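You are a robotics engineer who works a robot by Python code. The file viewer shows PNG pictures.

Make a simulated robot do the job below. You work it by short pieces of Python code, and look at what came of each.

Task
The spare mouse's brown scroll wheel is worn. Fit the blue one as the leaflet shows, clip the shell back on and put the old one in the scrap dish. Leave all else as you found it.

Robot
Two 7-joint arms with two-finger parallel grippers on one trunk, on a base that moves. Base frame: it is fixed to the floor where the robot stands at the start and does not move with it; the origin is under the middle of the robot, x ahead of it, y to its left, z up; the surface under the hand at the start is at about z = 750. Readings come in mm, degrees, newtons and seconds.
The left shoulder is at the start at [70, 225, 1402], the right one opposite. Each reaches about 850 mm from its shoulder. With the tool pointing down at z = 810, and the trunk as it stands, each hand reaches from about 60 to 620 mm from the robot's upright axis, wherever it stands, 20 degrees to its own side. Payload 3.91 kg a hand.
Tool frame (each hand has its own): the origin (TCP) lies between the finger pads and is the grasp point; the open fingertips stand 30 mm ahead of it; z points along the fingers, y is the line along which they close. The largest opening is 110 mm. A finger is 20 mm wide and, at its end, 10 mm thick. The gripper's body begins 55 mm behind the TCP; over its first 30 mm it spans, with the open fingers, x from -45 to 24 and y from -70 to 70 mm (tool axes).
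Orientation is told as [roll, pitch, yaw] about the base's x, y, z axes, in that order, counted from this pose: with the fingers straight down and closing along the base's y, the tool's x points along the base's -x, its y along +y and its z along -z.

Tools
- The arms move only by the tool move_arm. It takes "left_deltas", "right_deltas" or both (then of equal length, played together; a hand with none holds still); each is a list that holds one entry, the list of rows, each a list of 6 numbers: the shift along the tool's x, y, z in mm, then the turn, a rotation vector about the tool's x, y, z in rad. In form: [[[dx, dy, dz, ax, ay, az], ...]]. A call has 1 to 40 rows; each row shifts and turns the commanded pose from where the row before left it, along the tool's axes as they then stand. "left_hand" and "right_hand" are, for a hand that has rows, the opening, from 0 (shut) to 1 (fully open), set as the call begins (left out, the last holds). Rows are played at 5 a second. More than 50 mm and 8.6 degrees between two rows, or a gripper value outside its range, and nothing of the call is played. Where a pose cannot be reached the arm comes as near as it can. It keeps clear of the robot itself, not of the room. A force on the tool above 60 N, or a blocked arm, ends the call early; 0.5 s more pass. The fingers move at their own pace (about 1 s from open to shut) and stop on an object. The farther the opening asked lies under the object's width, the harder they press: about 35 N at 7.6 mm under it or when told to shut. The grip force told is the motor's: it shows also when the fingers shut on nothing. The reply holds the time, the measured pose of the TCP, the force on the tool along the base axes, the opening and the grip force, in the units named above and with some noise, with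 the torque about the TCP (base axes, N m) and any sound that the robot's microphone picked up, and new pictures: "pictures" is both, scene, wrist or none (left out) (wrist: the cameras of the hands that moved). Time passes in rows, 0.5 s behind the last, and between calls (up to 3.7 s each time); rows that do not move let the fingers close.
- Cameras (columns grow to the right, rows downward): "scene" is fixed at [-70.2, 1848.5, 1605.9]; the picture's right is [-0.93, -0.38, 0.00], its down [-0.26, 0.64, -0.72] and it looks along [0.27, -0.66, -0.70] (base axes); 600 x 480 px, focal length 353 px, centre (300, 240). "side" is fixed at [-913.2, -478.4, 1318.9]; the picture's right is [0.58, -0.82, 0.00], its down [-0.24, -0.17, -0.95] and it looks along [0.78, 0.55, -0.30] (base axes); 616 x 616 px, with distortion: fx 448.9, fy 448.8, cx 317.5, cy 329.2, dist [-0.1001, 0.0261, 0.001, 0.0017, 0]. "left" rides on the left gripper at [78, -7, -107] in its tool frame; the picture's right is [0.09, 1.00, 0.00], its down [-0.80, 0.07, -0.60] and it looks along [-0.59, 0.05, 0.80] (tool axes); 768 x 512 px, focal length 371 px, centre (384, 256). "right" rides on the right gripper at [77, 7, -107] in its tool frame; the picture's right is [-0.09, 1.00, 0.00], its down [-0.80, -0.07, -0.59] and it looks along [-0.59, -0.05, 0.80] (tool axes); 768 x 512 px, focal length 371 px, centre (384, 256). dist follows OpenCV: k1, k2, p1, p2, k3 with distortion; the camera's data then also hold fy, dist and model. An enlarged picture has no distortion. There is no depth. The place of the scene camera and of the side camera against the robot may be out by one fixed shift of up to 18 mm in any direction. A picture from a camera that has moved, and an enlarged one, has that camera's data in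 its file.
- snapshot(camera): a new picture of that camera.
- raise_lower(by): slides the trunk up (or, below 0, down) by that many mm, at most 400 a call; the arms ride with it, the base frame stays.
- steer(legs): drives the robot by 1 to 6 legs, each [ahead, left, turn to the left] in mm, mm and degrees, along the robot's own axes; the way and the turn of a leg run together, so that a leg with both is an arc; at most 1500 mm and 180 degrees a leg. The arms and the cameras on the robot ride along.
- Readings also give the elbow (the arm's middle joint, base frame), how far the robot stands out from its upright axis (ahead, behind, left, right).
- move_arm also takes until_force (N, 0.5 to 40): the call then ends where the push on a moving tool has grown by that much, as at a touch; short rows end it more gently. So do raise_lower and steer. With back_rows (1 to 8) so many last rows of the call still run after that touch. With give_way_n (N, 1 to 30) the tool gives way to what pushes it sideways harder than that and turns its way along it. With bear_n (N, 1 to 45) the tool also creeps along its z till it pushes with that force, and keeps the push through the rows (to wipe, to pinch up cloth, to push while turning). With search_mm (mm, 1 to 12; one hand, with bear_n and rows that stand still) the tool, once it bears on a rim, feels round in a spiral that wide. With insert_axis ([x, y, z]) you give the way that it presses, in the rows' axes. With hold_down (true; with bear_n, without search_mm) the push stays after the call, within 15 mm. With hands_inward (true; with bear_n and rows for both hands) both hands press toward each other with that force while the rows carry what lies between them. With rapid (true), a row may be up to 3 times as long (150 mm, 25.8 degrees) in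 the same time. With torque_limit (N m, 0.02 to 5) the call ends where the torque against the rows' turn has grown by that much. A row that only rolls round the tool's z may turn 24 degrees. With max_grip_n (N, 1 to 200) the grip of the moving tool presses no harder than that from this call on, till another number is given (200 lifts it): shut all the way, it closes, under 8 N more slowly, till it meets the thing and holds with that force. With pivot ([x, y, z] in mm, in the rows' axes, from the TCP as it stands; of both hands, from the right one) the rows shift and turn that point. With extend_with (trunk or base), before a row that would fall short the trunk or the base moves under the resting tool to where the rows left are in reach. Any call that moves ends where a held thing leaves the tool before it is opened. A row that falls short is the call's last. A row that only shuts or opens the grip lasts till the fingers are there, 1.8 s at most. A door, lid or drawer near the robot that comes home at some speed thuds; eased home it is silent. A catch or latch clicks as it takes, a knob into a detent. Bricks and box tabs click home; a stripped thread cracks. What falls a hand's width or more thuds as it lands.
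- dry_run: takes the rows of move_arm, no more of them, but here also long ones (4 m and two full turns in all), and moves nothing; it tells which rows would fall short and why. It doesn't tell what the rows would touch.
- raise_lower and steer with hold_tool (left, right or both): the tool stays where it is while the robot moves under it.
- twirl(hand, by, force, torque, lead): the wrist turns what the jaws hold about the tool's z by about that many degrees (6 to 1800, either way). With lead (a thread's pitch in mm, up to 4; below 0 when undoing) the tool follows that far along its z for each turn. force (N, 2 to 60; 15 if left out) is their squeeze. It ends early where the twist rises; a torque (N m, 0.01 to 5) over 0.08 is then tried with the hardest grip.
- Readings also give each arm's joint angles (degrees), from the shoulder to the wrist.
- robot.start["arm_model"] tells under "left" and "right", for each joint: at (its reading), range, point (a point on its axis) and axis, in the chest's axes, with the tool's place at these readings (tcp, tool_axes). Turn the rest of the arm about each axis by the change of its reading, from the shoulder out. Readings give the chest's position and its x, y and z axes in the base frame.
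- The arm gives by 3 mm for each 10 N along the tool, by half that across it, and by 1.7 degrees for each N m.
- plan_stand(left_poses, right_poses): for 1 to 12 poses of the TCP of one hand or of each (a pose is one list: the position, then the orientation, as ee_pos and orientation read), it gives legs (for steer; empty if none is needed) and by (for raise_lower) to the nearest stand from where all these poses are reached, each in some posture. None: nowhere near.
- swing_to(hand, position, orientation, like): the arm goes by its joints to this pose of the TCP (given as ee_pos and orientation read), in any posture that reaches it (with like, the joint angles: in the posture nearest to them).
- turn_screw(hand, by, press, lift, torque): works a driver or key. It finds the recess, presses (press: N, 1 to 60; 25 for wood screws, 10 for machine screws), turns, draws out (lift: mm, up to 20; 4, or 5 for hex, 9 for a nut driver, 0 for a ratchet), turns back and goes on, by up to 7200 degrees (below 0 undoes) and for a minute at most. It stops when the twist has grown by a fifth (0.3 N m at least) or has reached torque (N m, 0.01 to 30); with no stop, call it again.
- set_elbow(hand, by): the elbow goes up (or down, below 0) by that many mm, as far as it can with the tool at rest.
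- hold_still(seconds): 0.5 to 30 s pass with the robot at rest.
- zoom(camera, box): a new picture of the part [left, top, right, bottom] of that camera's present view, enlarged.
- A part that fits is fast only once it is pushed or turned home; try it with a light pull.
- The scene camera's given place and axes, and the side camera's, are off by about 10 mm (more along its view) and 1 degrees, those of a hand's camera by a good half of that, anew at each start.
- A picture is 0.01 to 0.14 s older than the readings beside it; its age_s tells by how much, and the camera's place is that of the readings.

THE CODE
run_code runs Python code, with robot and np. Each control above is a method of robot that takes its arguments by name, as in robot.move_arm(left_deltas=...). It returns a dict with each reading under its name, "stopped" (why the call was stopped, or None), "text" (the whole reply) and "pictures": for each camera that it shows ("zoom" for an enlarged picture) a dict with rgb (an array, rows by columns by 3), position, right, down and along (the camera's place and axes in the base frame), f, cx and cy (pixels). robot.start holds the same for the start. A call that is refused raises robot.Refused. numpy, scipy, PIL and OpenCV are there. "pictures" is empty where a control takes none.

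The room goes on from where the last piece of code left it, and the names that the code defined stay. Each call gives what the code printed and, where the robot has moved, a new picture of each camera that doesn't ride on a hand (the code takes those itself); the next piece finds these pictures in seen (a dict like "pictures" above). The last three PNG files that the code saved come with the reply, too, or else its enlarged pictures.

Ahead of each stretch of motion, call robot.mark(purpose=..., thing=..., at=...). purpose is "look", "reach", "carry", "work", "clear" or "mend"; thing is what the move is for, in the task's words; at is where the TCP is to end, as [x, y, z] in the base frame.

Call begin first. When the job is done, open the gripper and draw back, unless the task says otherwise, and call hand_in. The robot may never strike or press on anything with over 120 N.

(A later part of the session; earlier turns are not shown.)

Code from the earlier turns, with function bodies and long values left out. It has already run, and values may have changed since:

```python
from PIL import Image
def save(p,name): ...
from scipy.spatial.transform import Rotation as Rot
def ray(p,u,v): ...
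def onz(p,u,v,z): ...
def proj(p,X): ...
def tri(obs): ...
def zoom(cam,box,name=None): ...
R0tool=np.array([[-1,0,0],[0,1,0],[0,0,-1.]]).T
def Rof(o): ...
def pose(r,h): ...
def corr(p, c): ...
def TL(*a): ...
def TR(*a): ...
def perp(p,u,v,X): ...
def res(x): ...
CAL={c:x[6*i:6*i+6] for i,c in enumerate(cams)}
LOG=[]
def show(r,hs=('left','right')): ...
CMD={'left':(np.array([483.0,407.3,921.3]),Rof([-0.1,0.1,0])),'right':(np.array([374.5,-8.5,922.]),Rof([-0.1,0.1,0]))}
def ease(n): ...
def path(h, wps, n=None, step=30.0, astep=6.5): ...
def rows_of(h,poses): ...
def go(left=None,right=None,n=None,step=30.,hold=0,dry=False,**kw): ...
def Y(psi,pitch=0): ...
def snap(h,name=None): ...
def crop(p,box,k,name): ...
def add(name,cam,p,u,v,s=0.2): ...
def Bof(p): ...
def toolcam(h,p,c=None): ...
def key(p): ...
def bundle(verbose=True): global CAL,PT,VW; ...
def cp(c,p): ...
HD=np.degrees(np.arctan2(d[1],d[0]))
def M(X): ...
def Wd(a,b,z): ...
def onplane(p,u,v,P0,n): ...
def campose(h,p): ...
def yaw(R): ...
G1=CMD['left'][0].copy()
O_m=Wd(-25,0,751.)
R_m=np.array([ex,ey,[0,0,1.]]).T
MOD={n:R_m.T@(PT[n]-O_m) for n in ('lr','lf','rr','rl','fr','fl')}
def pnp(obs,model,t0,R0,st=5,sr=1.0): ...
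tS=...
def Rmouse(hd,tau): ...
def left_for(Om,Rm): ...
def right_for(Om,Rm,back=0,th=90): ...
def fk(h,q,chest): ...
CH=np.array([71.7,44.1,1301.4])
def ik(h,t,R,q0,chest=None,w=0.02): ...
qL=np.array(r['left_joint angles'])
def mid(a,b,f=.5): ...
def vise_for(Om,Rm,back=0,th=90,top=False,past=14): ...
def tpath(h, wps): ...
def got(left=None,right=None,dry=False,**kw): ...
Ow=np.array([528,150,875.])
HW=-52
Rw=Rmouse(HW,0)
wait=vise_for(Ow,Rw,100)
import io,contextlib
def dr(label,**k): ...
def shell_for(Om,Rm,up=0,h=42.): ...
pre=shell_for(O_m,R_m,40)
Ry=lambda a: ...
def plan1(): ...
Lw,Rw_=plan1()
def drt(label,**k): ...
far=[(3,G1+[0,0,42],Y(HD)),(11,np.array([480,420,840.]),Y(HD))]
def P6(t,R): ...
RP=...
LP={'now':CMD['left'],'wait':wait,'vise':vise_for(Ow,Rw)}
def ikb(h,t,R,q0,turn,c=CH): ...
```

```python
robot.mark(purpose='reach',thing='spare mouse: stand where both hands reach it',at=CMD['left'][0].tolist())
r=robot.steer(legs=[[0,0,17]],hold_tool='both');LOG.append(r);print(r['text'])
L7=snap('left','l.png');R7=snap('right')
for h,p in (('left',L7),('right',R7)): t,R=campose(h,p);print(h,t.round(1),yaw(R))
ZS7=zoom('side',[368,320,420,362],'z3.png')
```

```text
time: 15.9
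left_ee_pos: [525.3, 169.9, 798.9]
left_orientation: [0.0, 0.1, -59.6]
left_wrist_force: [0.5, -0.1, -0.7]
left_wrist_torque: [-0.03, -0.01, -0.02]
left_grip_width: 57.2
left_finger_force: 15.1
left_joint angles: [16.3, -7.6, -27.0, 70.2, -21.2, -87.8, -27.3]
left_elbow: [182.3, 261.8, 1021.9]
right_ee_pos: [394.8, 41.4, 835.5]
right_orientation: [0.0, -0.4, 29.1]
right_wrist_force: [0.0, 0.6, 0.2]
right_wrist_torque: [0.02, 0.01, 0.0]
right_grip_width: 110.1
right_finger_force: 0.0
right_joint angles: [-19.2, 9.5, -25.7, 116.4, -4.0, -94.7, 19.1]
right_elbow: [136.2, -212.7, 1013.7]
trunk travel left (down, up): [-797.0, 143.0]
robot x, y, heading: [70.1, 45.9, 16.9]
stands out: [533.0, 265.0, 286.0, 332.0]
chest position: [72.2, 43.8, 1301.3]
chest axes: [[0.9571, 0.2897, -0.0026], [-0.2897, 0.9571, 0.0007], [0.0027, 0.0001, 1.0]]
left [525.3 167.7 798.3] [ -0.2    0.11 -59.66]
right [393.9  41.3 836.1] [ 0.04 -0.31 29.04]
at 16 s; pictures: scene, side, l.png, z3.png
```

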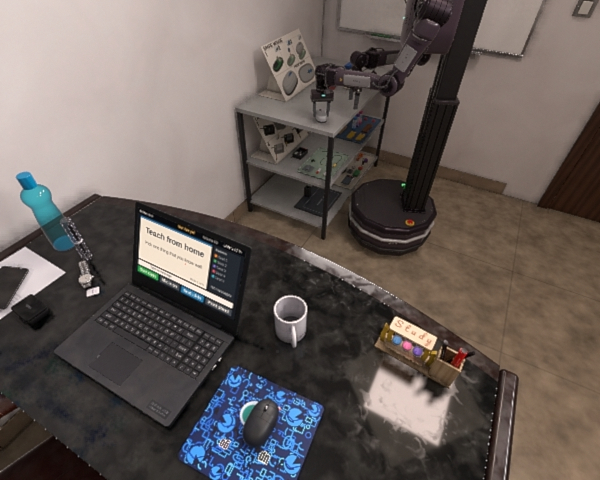

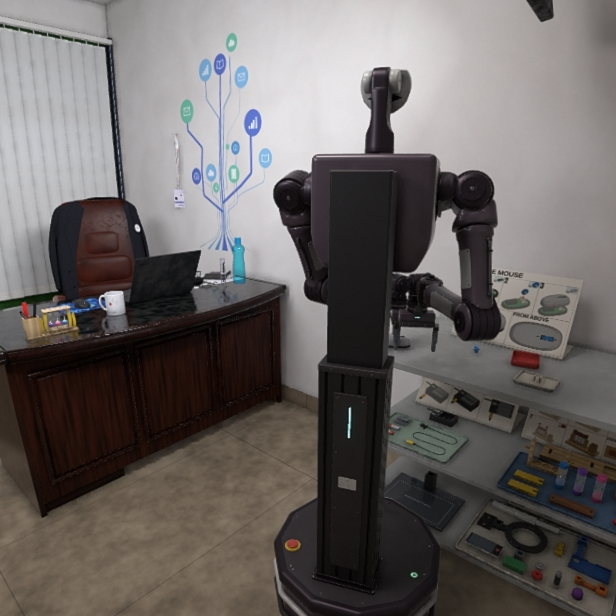

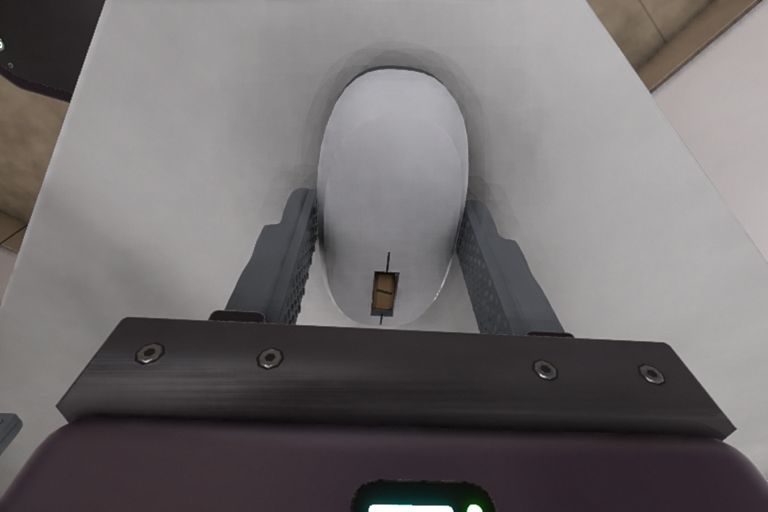

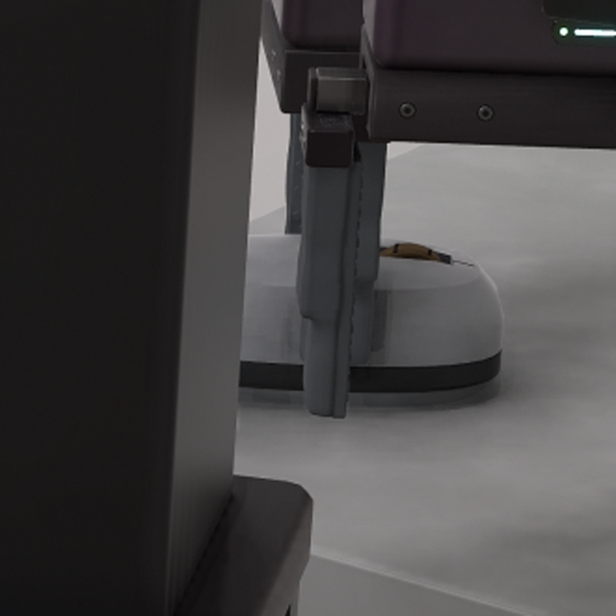

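```python
CMD['left']=(np.array([525.3,168.8,798.6]),Rof([-0.1,0.1,-59.6]))
CMD['right']=(np.array([394.3,41.3,835.8]),Rof([0,-0.35,29.05]))
Gd=CMD['left'][0]+[0,0,-6.2]
O_m2=np.r_[(Gd+CMD['left'][1]@tS)[:2],751.];print(O_m2)
Ow=np.array([565,158,870.]);HW=-52;Rw=Rmouse(HW,0)
wait=vise_for(Ow,Rw,115);vise=vise_for(Ow,Rw);print(wait[0],vise[0])
pre=shell_for(O_m2,R_m,40);pick=shell_for(O_m2,R_m);work=shell_for(Ow,Rw)
Rh=lambda a,hd: Rot.from_rotvec(np.radians(a)*np.array([-np.sin(np.radians(hd)),np.cos(np.radians(hd)),0])).as_matrix()
for hd_,pm in ((0,[480,260,865.]),(-10,[495,250,860.]),(-25,[495,250,860.])):
    Lw=[(3,Gd+[0,0,42],Y(HD)),(11,np.array(pm),Rh(-45,hd_)@Y(HD)),(21,wait[0],wait[1])]
    Rw_=[(5,CMD['right'][0]+[5,-1,-2],Y(5)),(12,np.array([450,65,833.]),Y(-30)),(21,pre[0],pre[1])]
    drt('swing %d'%hd_,left=Lw,right=Rw_)
    drt('all %d'%hd_,left=Lw+[(31,*wait),(36,*vise)],right=Rw_+[(24,*pick),(31,*work),(36,*work),(39,*shell_for(Ow,Rw,40))])
```

```text
[525.0441858  169.40454849 751.        ]
[484.34834673 261.22940872 866.3       ] [555.14941639 170.60817206 866.3       ]
swing 0 -> every row is in reach
all 0 -> every row is in reach
swing -10 -> every row is in reach
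all -10 -> every row is in reach
swing -25 -> every row is in reach
all -25 -> every row is in reach
at 16 s; pictures: scene, side
```

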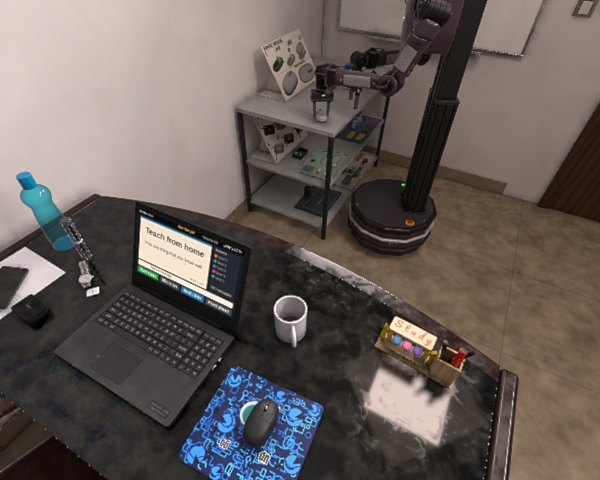

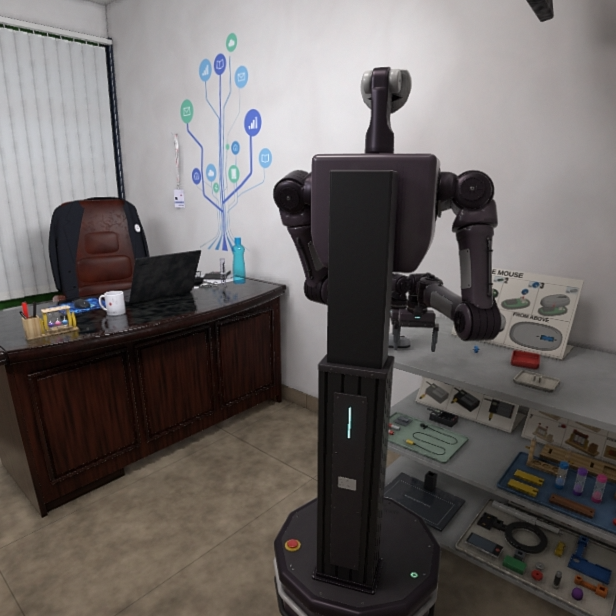

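```python
def keypts(w):
    P=[[x,s*y,30] for x in(-10,10) for s in(-1,1) for y in(w/2,w/2+10)]
    P+=[[x,y,z] for x in(-45,24) for y in(-70,70) for z in(-55,-85)]
    P+=[[78+a,b,-107+c] for a,c in((22,0),(-22,0),(0,22),(0,-22)) for b in(-25,25)]
    return np.array(P,float)
Lw=[(3,Gd+[0,0,42],Y(HD)),(11,np.array([495,250,862.]),Rh(-45,-20)@Y(HD)),(21,wait[0],wait[1])]
Rw_=[(5,CMD['right'][0]+[5,-1,-2],Y(5)),(12,np.array([450,65,833.]),Y(-30)),(21,pre[0],pre[1])]
print([int((t+keypts(80)@R.T)[:,2].min()) for t,R in tpath('left',Lw)])
robot.mark(purpose='carry',thing='spare mouse',at=Gd.tolist())
r=go(left=[(Gd,CMD['left'][1])],n=3)
robot.mark(purpose='clear',thing='spare mouse',at=Gd.tolist())
r=go(left=[(Gd,CMD['left'][1])],n=1,left_hand=0.72)
robot.mark(purpose='reach',thing='spare mouse shell (right hand), its base (left hand)',at=pick[0].tolist())
r=got(left=Lw,right=Rw_,right_hand=0.70)
L8=snap('left','l.png');R8=snap('right','r.png')
for h,p in (('left',L8),('right',R8)): t,R=campose(h,p);print(h,t.round(1),(t-CMD[h][0]).round(1),Rot.from_matrix(R@CMD[h][1].T).as_rotvec(degrees=True).round(2))
```

```text
[782, 795, 804, 806, 807, 809, 810, 811, 812, 812, 812, 816, 819, 823, 827, 816, 805, 795, 784, 775, 766]
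t 17.3 stopped None
left [525.4, 168.7, 795.1] [0.0, 0.1, -59.6] F [0.3, 0.0, -1.0] w 57.2 gf 15.8 J [16.5, -7.4, -27.2, 69.2, -21.1, -87.0, -27.3]
t 18.1 stopped None
left [525.2, 169.0, 795.5] [-0.1, -0.1, -59.7] F [0.4, 0.4, 0.1] w 79.4 gf 0.0 J [16.5, -7.5, -27.1, 69.3, -21.1, -87.1, -27.4]
left 21 max step 17.0 5.9
right 21 max step 18.1 5.0
t 24.4 stopped None
left [483.8, 262.5, 866.5] [147.7, -89.8, 160.1] F [-0.5, 0.0, -0.2] w 79.4 gf 0.1 J [7.3, 33.3, -32.6, 73.5, -40.5, 41.7, 7.3]
right [525.4, 170.9, 833.4] [-0.2, -0.3, -59.5] F [1.1, -0.4, -0.2] w 77.0 gf 0.0 J [14.5, -6.7, -33.9, 78.3, 30.3, -94.7, 80.4]
left [485.6 262.3 866.5] [1.2 1.1 0.2] [-0.   -0.11 -0.26]
right [523.6 169.9 833.4] [-1.4  0.5  0.4] [-0.24  0.05  0.03]
at 24 s; pictures: scene, side, l.png, r.png
```

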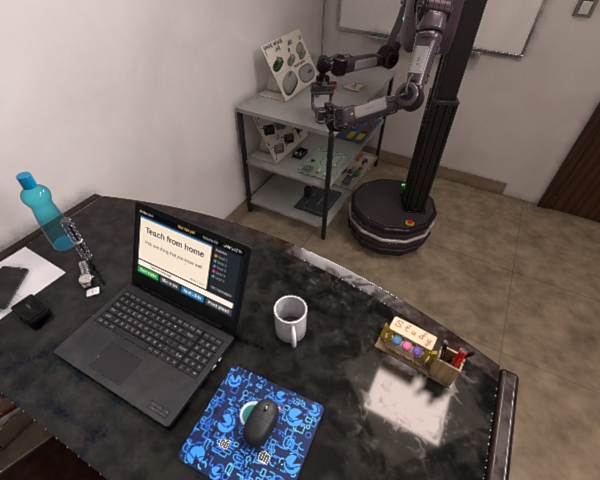

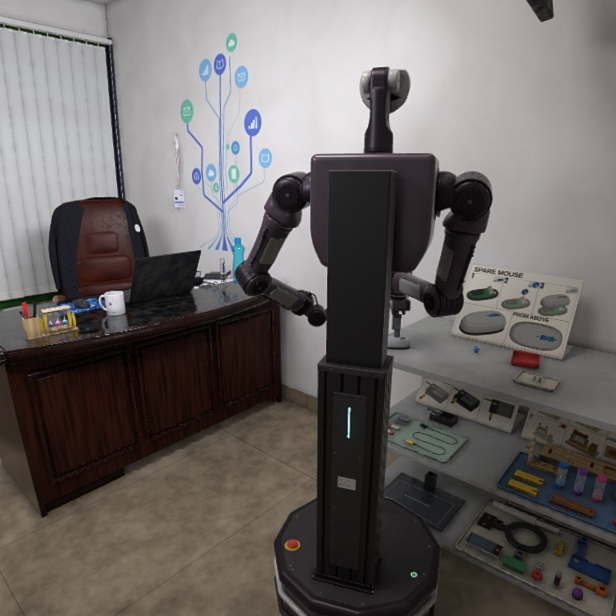

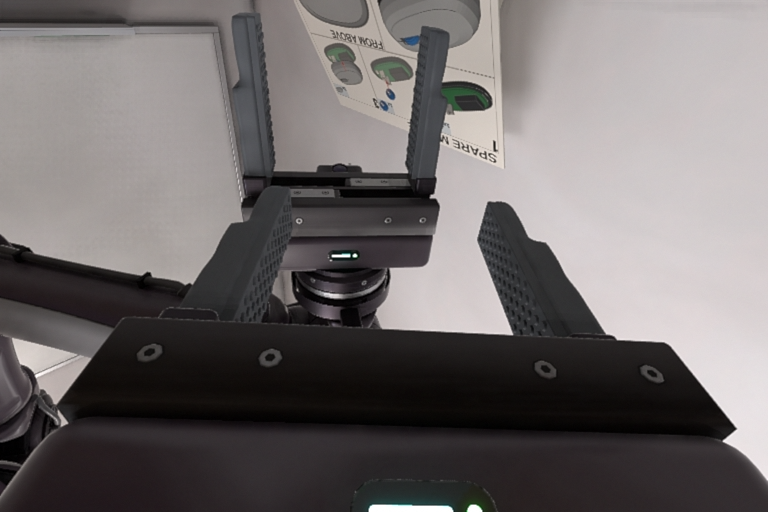

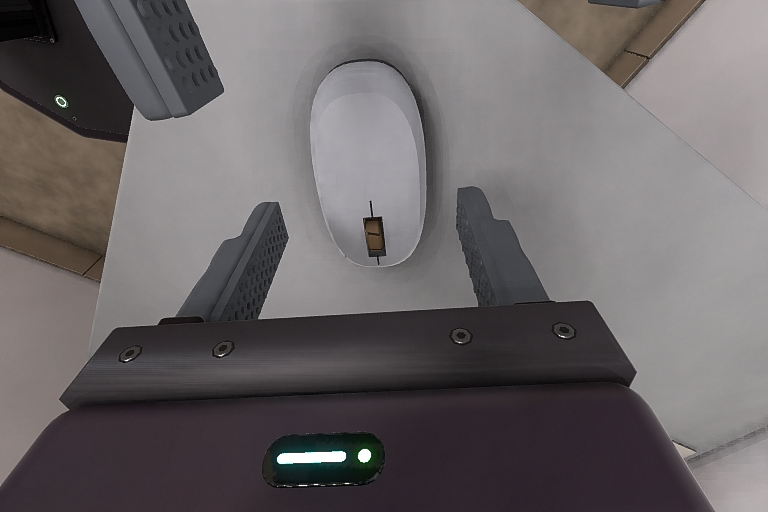

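```python
ZR8=zoom('right',[310,190,438,275],'z1.png')
ZS8=zoom('side',[465,275,545,320],'z2.png')
ZL8=zoom('left',[350,45,500,145]); Image.fromarray(ZL8['rgb'][::-1,::-1]).save('z3.png')
```

```text
at 24 s; pictures: z1.png, z2.png, z3.png
```

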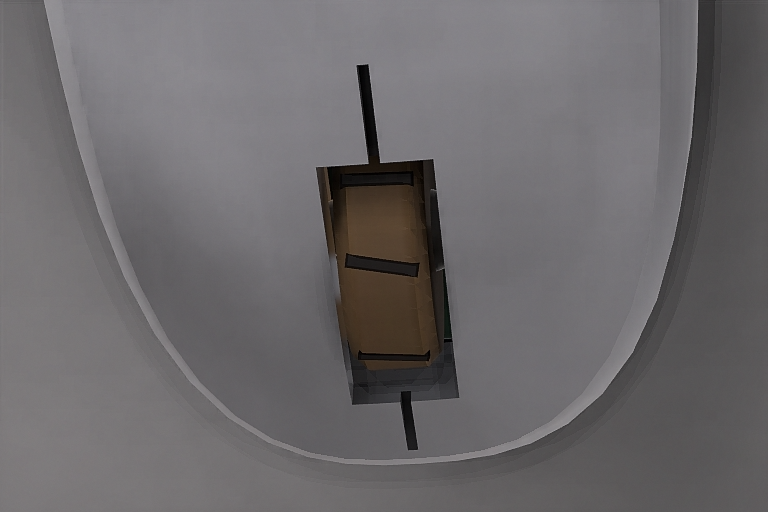

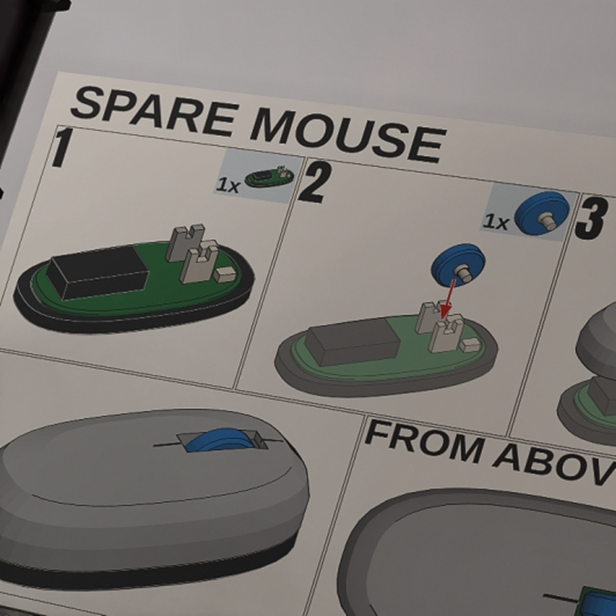

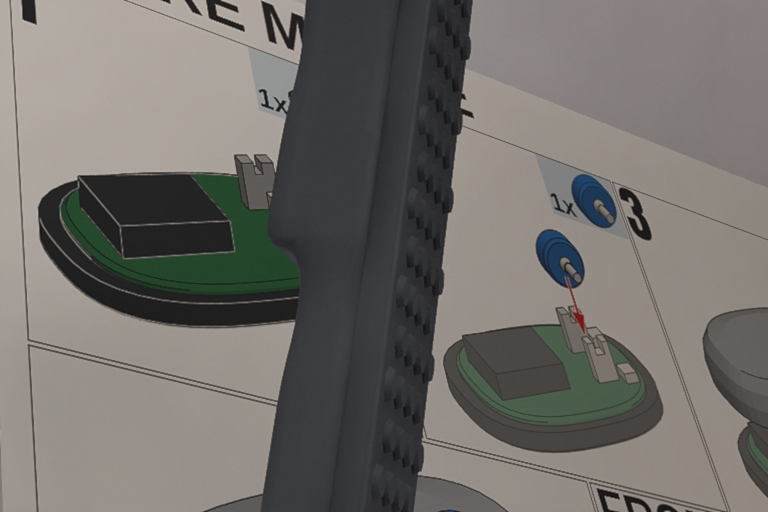

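```python
def shell_in_tool(h,Z,ob,z0,sz=3):
    pt=toolcam(h,Z)
    t,R,c=pnp([(pt,n,*uv) for n,uv in ob.items()],MOD,np.array([0,0,z0]),R0tool.T.copy(),st=np.array([5,5,sz]),sr=np.array([.4,.4,2]))
    print('mouse in tool',t.round(2),Rot.from_matrix(R0tool@R).as_rotvec(degrees=True).round(2),round(c,2));return t,R
ob8={'lr':(362.5,65),'lf':(412.5,450),'rr':(316.5,167),'rl':(433.5,159),'fr':(353,405),'fl':(459,398)}
t8,Rr8=shell_in_tool('right',ZR8,ob8,82.4,10)
t8,Rr8=shell_in_tool('right',ZR8,ob8,82.4,.7)
tt=np.array([524.5,170.4,833.4]);print(tt+CMD['right'][1]@t8)
```

```text
mouse in tool [-0.61 -0.48 83.87] [ 0.02 -0.04 -0.11] 0.44
mouse in tool [ 0.17 -0.38 82.79] [ 0.02  0.22 -0.14] 1.03
[524.08925895 170.35549884 750.60500032]
at 24 s; pictures: none, as the robot has not moved
```

```python
pk=CMD['right'][0]+CMD['right'][1]@np.array([0,-0.4,40.3])
r=go(right=[(pk,CMD['right'][1])],n=5)
ZS9a=zoom('side',[375,320,427,362])
r=go(right=[(pk,CMD['right'][1])],n=1,right_hand=0.0,max_grip_n=30)
R9=snap('right','r.png');ZR9=zoom('right',[312,235,440,320],'z1.png');ZS9=zoom('side',[375,320,427,362],'z2.png')
t,R=campose('right',R9);print(t.round(1),pk.round(1))
```

```text
t 26.4 stopped None
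right [525.8, 170.0, 793.6] [-0.2, -0.3, -59.5] F [-0.6, 0.2, -0.3] w 77.0 gf 0.0 J [12.8, -7.6, -29.1, 73.2, 13.0, -88.0, 93.3]
t 27.8 stopped None
right [525.7, 170.3, 793.3] [0.0, 0.0, -59.5] F [-0.3, -0.4, 0.8] w 57.1 gf 28.2 J [12.7, -7.6, -29.1, 73.3, 13.0, -87.8, 93.2]
[524.2 169.9 791.5] [524.7 169.2 792.7]
at 28 s; pictures: scene, side, r.png, z1.png, z2.png
```

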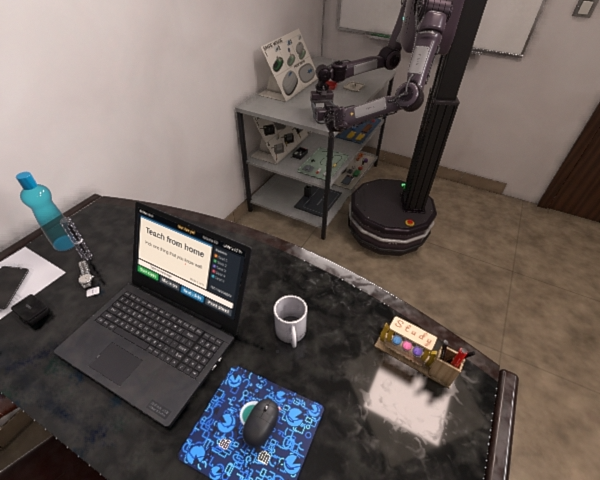

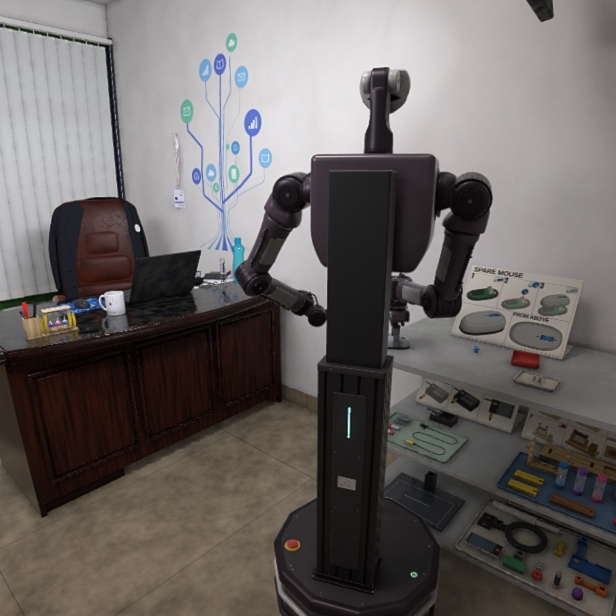

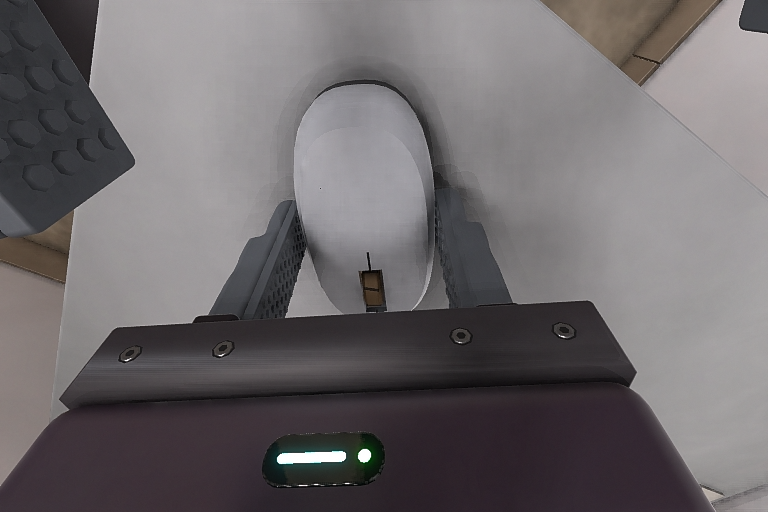

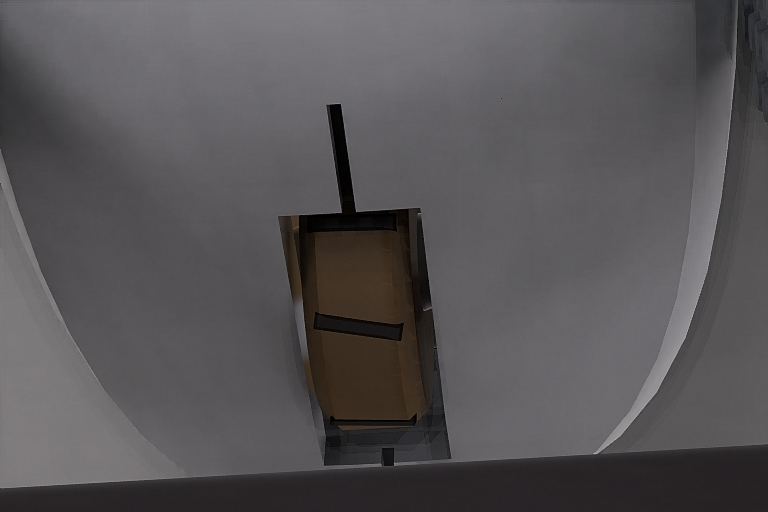

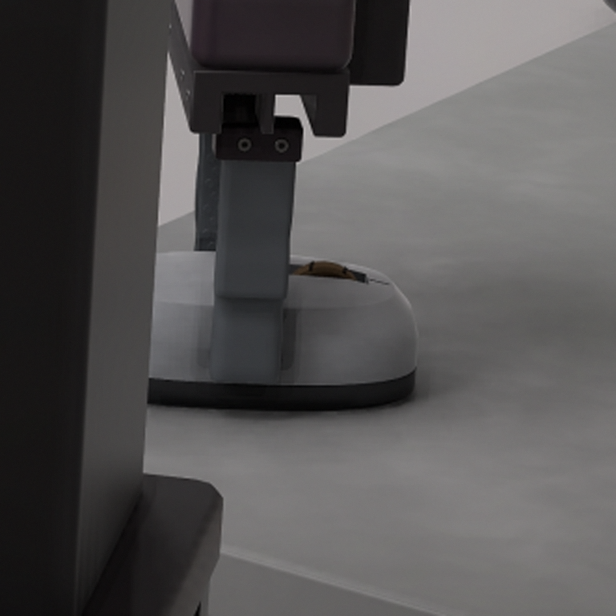

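```python
ob9={'lr':(333.5,104),'rr':(278,216),'rl':(420,208),'fr':(324.5,465),'fl':(451.5,459)}
tS2,RS2=shell_in_tool('right',ZR9,ob9,42.3,0.8)
def right_holding(Om,Rm):
    R=Rm@RS2.T; return Om-R@tS2,R
work=right_holding(Ow,Rw)
near=vise_for(Ow,Rw,22)
p0=CMD['right'][0]
Rw_=[(1,p0+[0,0,6],CMD['right'][1]),(3,p0+[6,-2,42],CMD['right'][1]),(7,work[0]+[-2,0,-5],work[1]),(8,*work)]
Lw=[(6,*wait),(8,*vise_for(Ow,Rw,98)),(12,*vise_for(Ow,Rw,28)),(13,*near)]
got(left=Lw,right=Rw_,dry=True)
robot.mark(purpose='carry',thing='spare mouse, its base to the left hand',at=work[0].tolist())
r=got(left=Lw,right=Rw_)
L10=snap('left','l.png');R10=snap('right','r.png')
def dev(h,p):
    t,R=campose(h,p);t2,R2=pose(LOG[-1],h)
    print(h,'cam-cmd',(t-CMD[h][0]).round(1),'read-cmd',(t2-CMD[h][0]).round(1),Rot.from_matrix(R@CMD[h][1].T).as_rotvec(degrees=True).round(2))
dev('left',L10);dev('right',R10)
ZS10=zoom('side',[378,288,430,330],'z2.png')
```

```text
mouse in tool [-1.42 -0.27 42.36] [ 0.12  0.04 -0.02] 0.59
left 13 max step 20.8 0.0
right 13 max step 23.9 1.9
every row is in reach
left 13 max step 20.8 0.0
right 13 max step 23.9 1.9
t 30.9 stopped None
left [539.5, 187.3, 867.3] [145.5, -89.8, 162.3] F [-0.3, -1.1, 0.5] w 79.4 gf 0.2 J [14.2, 22.3, -37.5, 67.3, -37.4, 34.9, 6.8]
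right [563.6, 160.2, 910.6] [-0.3, -0.1, -52.0] F [0.8, 0.3, -0.6] w 57.1 gf 27.4 J [19.5, -6.6, -26.0, 84.9, 10.3, -105.6, 85.5]
left cam-cmd [-1.  -0.7  0.4] read-cmd [-2.1 -0.6  1. ] [-0.09 -0.26 -0.21]
right cam-cmd [-1.9  1.4 -1.5] read-cmd [-0.8  0.8 -1.8] [-0.05  0.15 -0.05]
at 31 s; pictures: scene, side, l.png, r.png, z2.png
```

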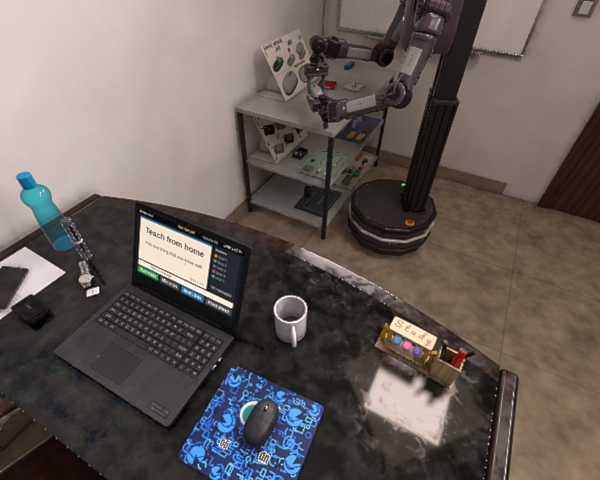

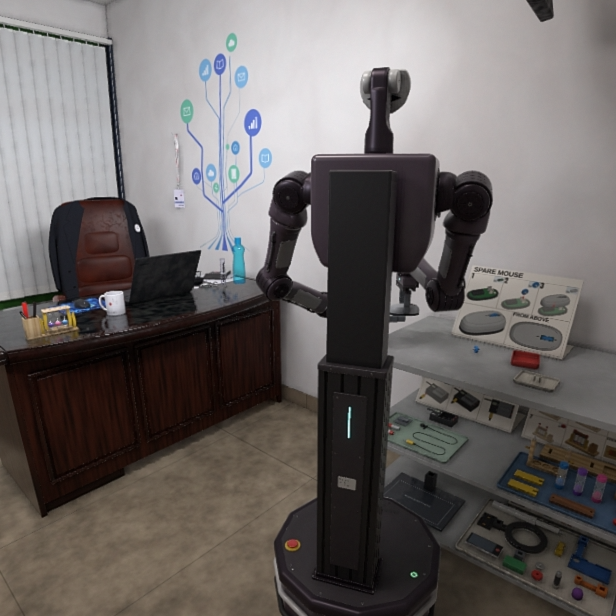

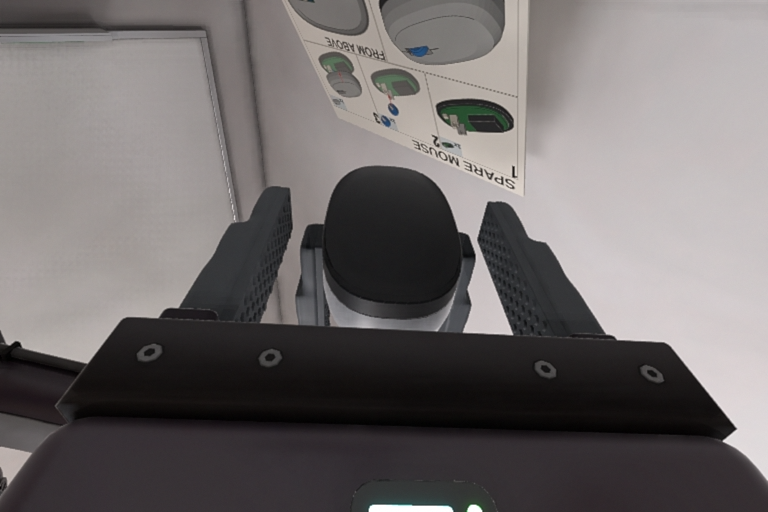

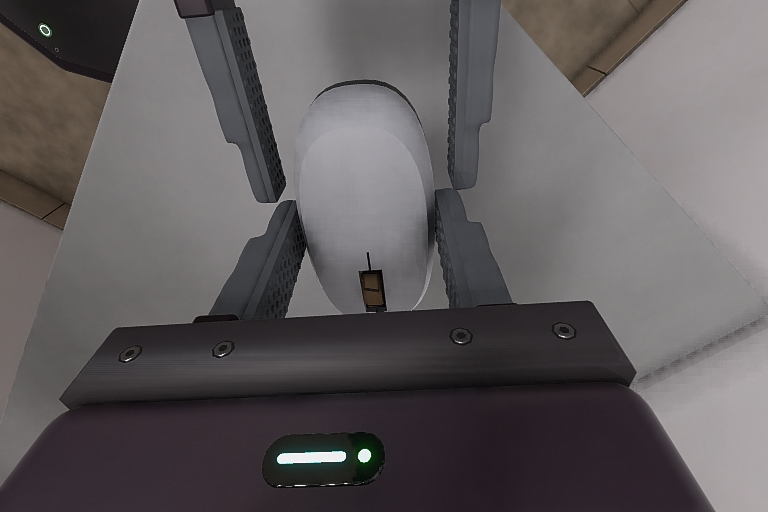

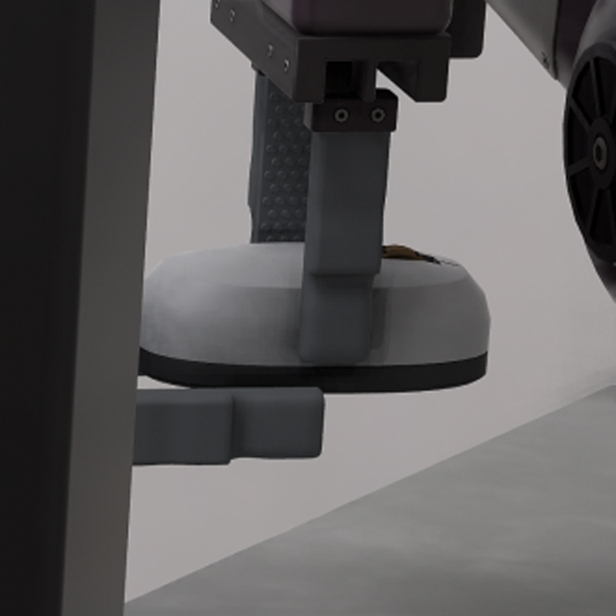

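```python
ZL10=zoom('left',[270,155,510,335],'z1.png')
ZR10=zoom('right',[235,110,495,260],'z2.png')
ZS10b=zoom('side',[392,308,420,326],'z3.png')
tR=np.array([563.3,160.4,910.8]);RR=CMD['right'][1]
tL=np.array([540.0,187.3,867.0]);RL=CMD['left'][1]
ps=cp('side',ZS10b);pl=corr(ZL10,CAL['left']);pr=corr(ZR10,CAL['right'])
for nm,X in {'Lfinger top inner tip':tL+RL@[-10,-39.7,30],'Lfinger bottom outer tip':tL+RL@[10,-49.7,30],'Rfinger inner tip rear':tR+RR@[10,-28.5,30],'Rfinger outer tip rear':tR+RR@[10,-38.5,30],'seam':tR+RR@[0,-29.5,34.4],'bottom':tR+RR@[0,-29.5,42.4],'L2 top inner tip':tL+RL@[-10,39.7,30],'R2 inner tip rear':tR+RR@[10,28.5,30]}.items():
    print(nm,X.round(1),'side',proj(ps,X).round(),'left',proj(pl,X).round(),'right',proj(pr,X).round())
```

```text
Lfinger top inner tip [527.2 139.2 877. ] side [293. 282.] left [107. 214.] right [128. 323.]
Lfinger bottom outer tip [519.3 133.1 857. ] side [297. 366.] left [24. 88.] right [ 98. 268.]
Rfinger inner tip rear [534.7 150.7 880.9] side [265. 255.] left [190. 257.] right [201. 303.]
Rfinger outer tip rear [526.8 144.5 880.9] side [274. 265.] left [123. 253.] right [134. 308.]
seam [540.  142.2 876.5] side [302. 271.] left [192. 197.] right [214. 347.]
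bottom [540.  142.2 868.5] side [301. 300.] left [190. 151.] right [222. 322.]
L2 top inner tip [589.8 188.1 877. ] side [223. 202.] left [628. 247.] right [653. 284.]
R2 inner tip rear [579.6 185.8 880.7] side [216. 198.] left [567. 280.] right [591. 273.]
at 31 s; pictures: z1.png, z2.png, z3.png
```

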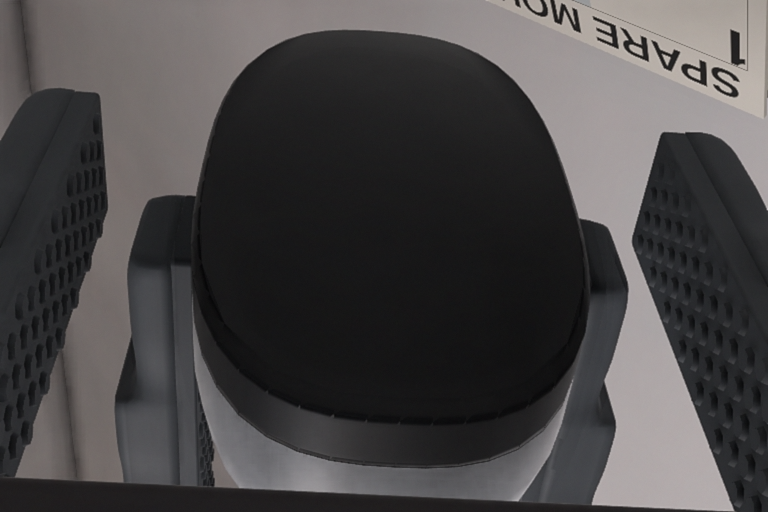

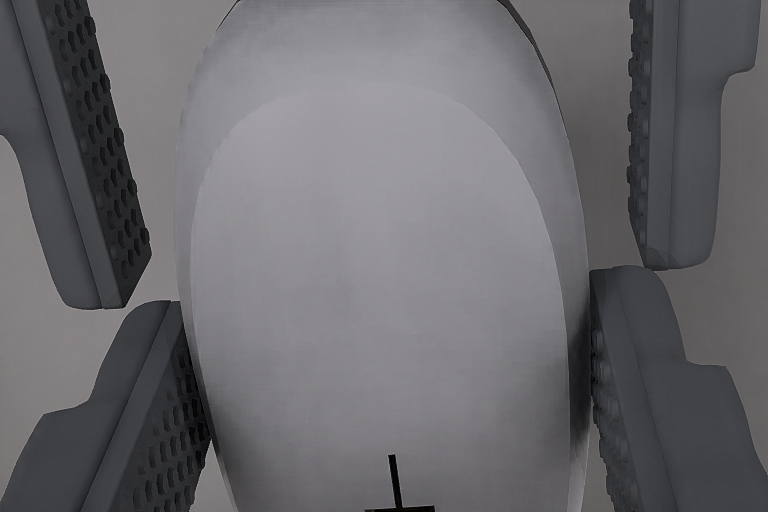

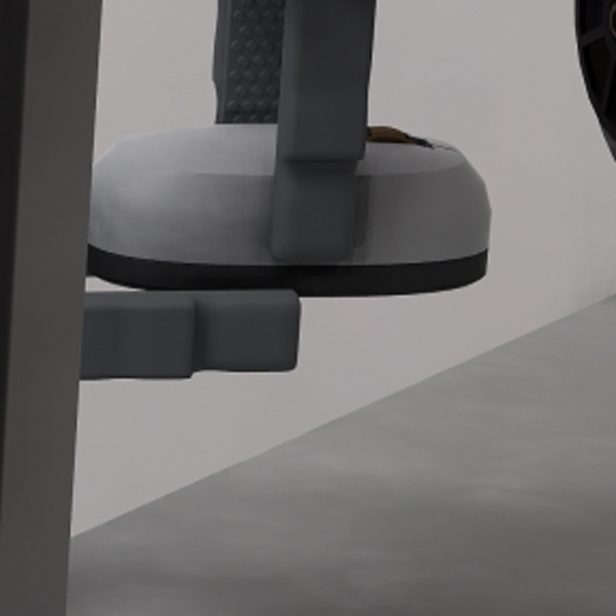

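```python
Oc=tR+RR@tS2
lat=(Oc-tL)@RL[:,1];print('lateral',lat, 'along',(Oc-tL)@RL[:,2])
robot.mark(purpose='reach',thing='spare mouse base',at=vise[0].tolist())
tgt=CMD['left'][0]+RL@np.array([-2.2,lat+0.7-0.8,22.5])
r=go(left=[(tgt,RL)],n=4)
L11=snap('left');R11=snap('right');dev('left',L11);dev('right',R11)
ZL11=zoom('left',[270,155,510,335],'z1.png')
ZR11=zoom('right',[235,110,495,260],'z2.png')
ZS11=zoom('side',[392,308,420,326],'z3.png')
```

```text
lateral 1.4427409283373636 along 36.99420498741037
t 33.0 stopped None
left [555.6, 170.9, 869.8] [146.0, -89.8, 161.9] F [-0.1, 0.8, -0.5] w 79.4 gf 0.1 J [16.3, 19.8, -38.4, 65.3, -36.8, 33.6, 6.9]
left cam-cmd [-0.3  0.3  2.2] read-cmd [-0.9 -0.1  1.3] [-0.07 -0.14 -0.31]
right cam-cmd [-1.6  1.  -1.6] read-cmd [-0.5  0.4 -1.8] [-0.05  0.16 -0.05]
at 33 s; pictures: scene, side, z1.png, z2.png, z3.png
```

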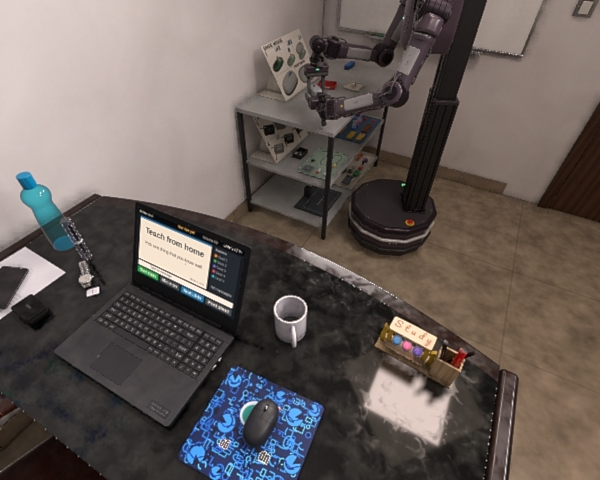

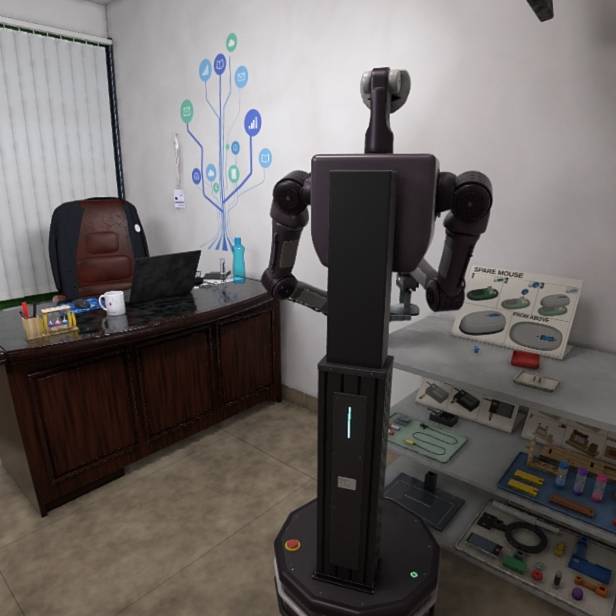

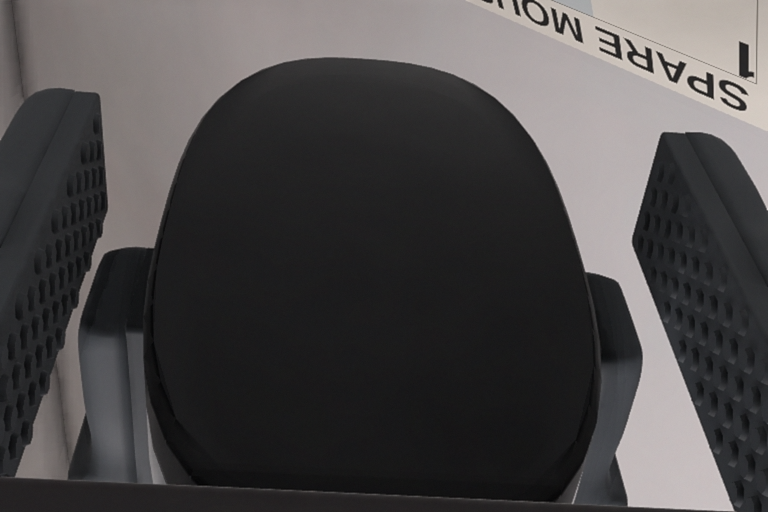

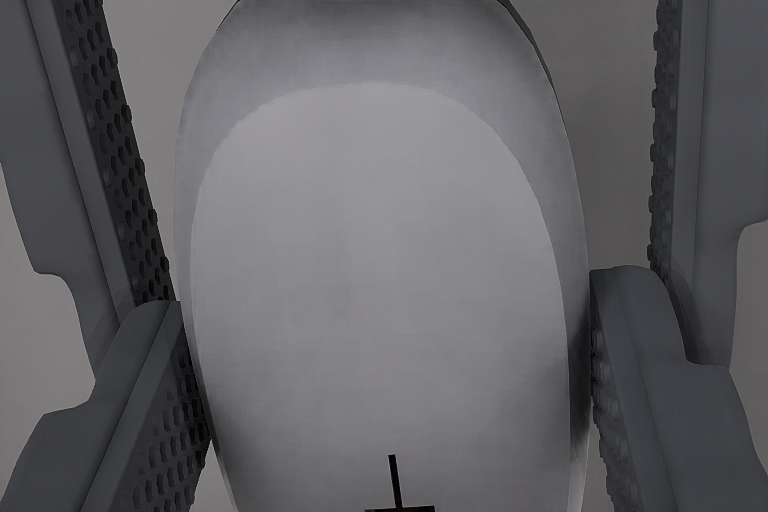

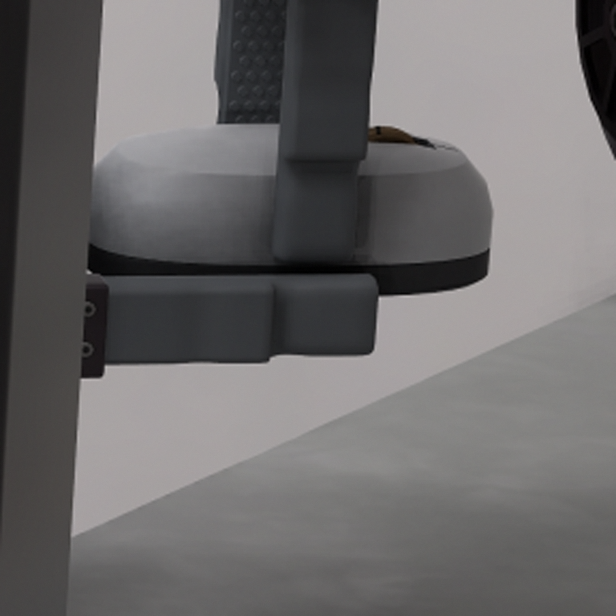

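```python
tgt=CMD['left'][0]+np.array([0,0,-2.0])
r=go(left=[(tgt,RL)],n=1,left_hand=64/110)
L12=snap('left');dev('left',L12)
ZL12=zoom('left',[270,155,510,335],'z1.png')
ZS12=zoom('side',[392,308,420,326],'z3.png')
```

```text
t 34.0 stopped None
left [555.7, 172.6, 865.8] [-173.4, -89.8, 121.2] F [-0.5, -0.8, 0.3] w 64.4 gf 0.0 J [16.6, 19.6, -38.7, 64.4, -36.9, 34.2, 6.8]
left cam-cmd [-0.6  1.2  0. ] read-cmd [-0.8  1.6 -0.7] [-0.1  -0.15 -0.24]
at 34 s; pictures: scene, side, z1.png, z3.png
```

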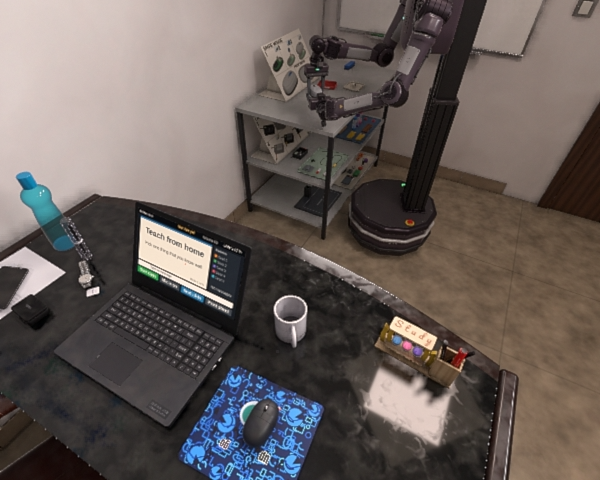

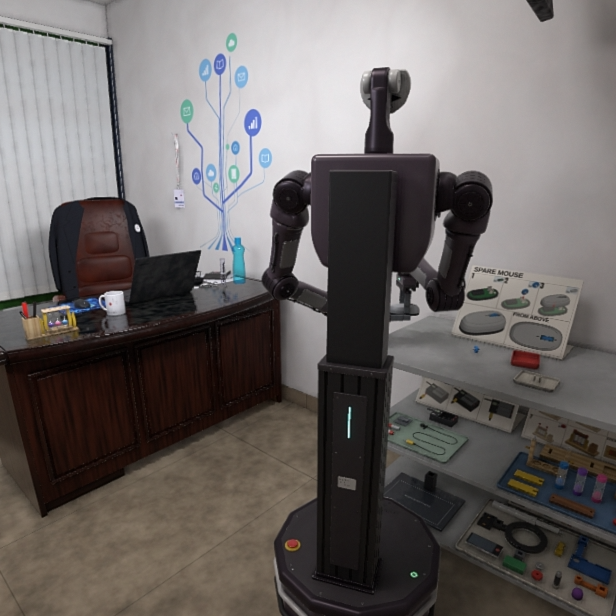

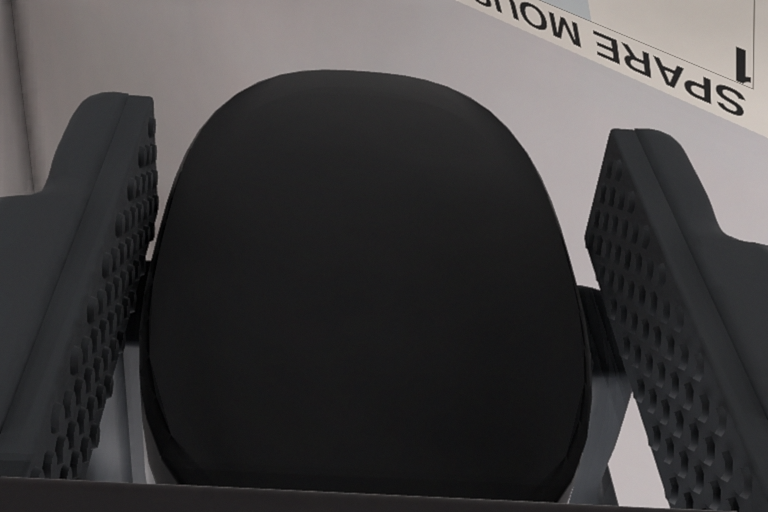

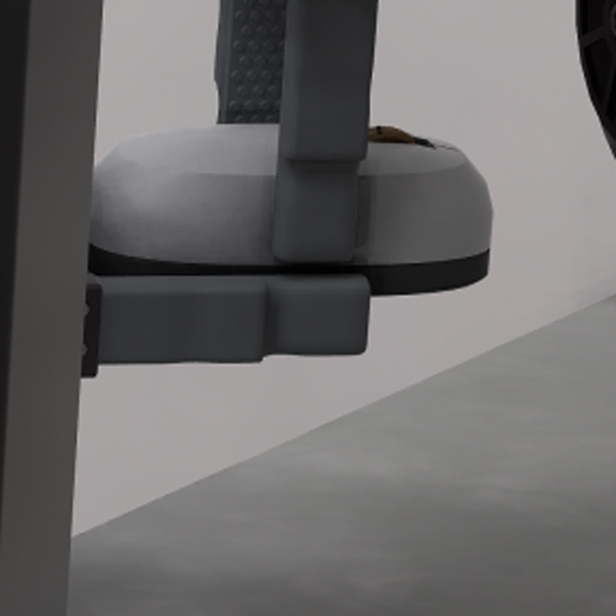

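```python
tgt=CMD['left'][0]+RL@np.array([0,-0.7,0])
r=go(left=[(tgt,RL)],n=1,hold=5,left_hand=0.0,max_grip_n=200)
print(r['text'])
L13=snap('left');R13=snap('right');dev('left',L13);dev('right',R13)
ZL13=zoom('left',[270,155,510,335],'z1.png')
ZR13=zoom('right',[312,235,440,320],'z2.png')
ZS13=zoom('side',[392,308,420,326],'z3.png')
```

```text
t 35.6 stopped None
left [556.2, 172.4, 867.5] [-132.6, -89.7, 80.5] F [-0.4, 0.6, -0.1] w 56.8 gf 34.8 J [16.5, 19.6, -38.7, 64.5, -37.0, 34.1, 6.9]
time: 35.6
left_ee_pos: [556.2, 172.4, 867.5]
left_orientation: [-132.6, -89.7, 80.5]
left_wrist_force: [-0.4, 0.6, -0.1]
left_mean force: [-0.1, -0.17, 0.1]
left_wrist_torque: [-0.04, 0.0, 0.0]
left_grip_width: 56.8
left_finger_force: 34.8
left_joint angles: [16.5, 19.6, -38.7, 64.5, -37.0, 34.1, 6.9]
left_elbow: [139.4, 393.8, 1029.5]
right_ee_pos: [564.0, 159.9, 910.8]
right_orientation: [-0.2, -0.1, -52.0]
right_wrist_force: [-0.3, 1.2, -0.5]
right_mean force: [0.28, 0.33, -0.03]
right_wrist_torque: [0.01, -0.06, -0.01]
right_grip_width: 57.1
right_finger_force: 27.3
right_joint angles: [19.5, -6.6, -26.0, 84.9, 10.3, -105.6, 85.5]
right_elbow: [299.2, -75.9, 1030.0]
left joints allow a turn about the tool's z of: [260.0, -200.0]
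trunk travel left (down, up): [-797.0, 143.0]
robot x, y, heading: [70.1, 45.9, 16.9]
stands out: [569.0, 265.0, 393.0, 285.0]
chest position: [72.4, 45.6, 1301.0]
chest axes: [[0.9572, 0.2893, -0.0038], [-0.2893, 0.9572, -0.0007], [0.0034, 0.0017, 1.0]]
heard: pop
left cam-cmd [1.1 0.5 0.5] read-cmd [0.2 1.8 1. ] [-0.26  0.08 -0.32]
right cam-cmd [-1.5  1.2 -1.4] read-cmd [-0.4  0.5 -1.6] [-0.01  0.13 -0.04]
at 36 s; pictures: scene, side, z1.png, z2.png, z3.png
```

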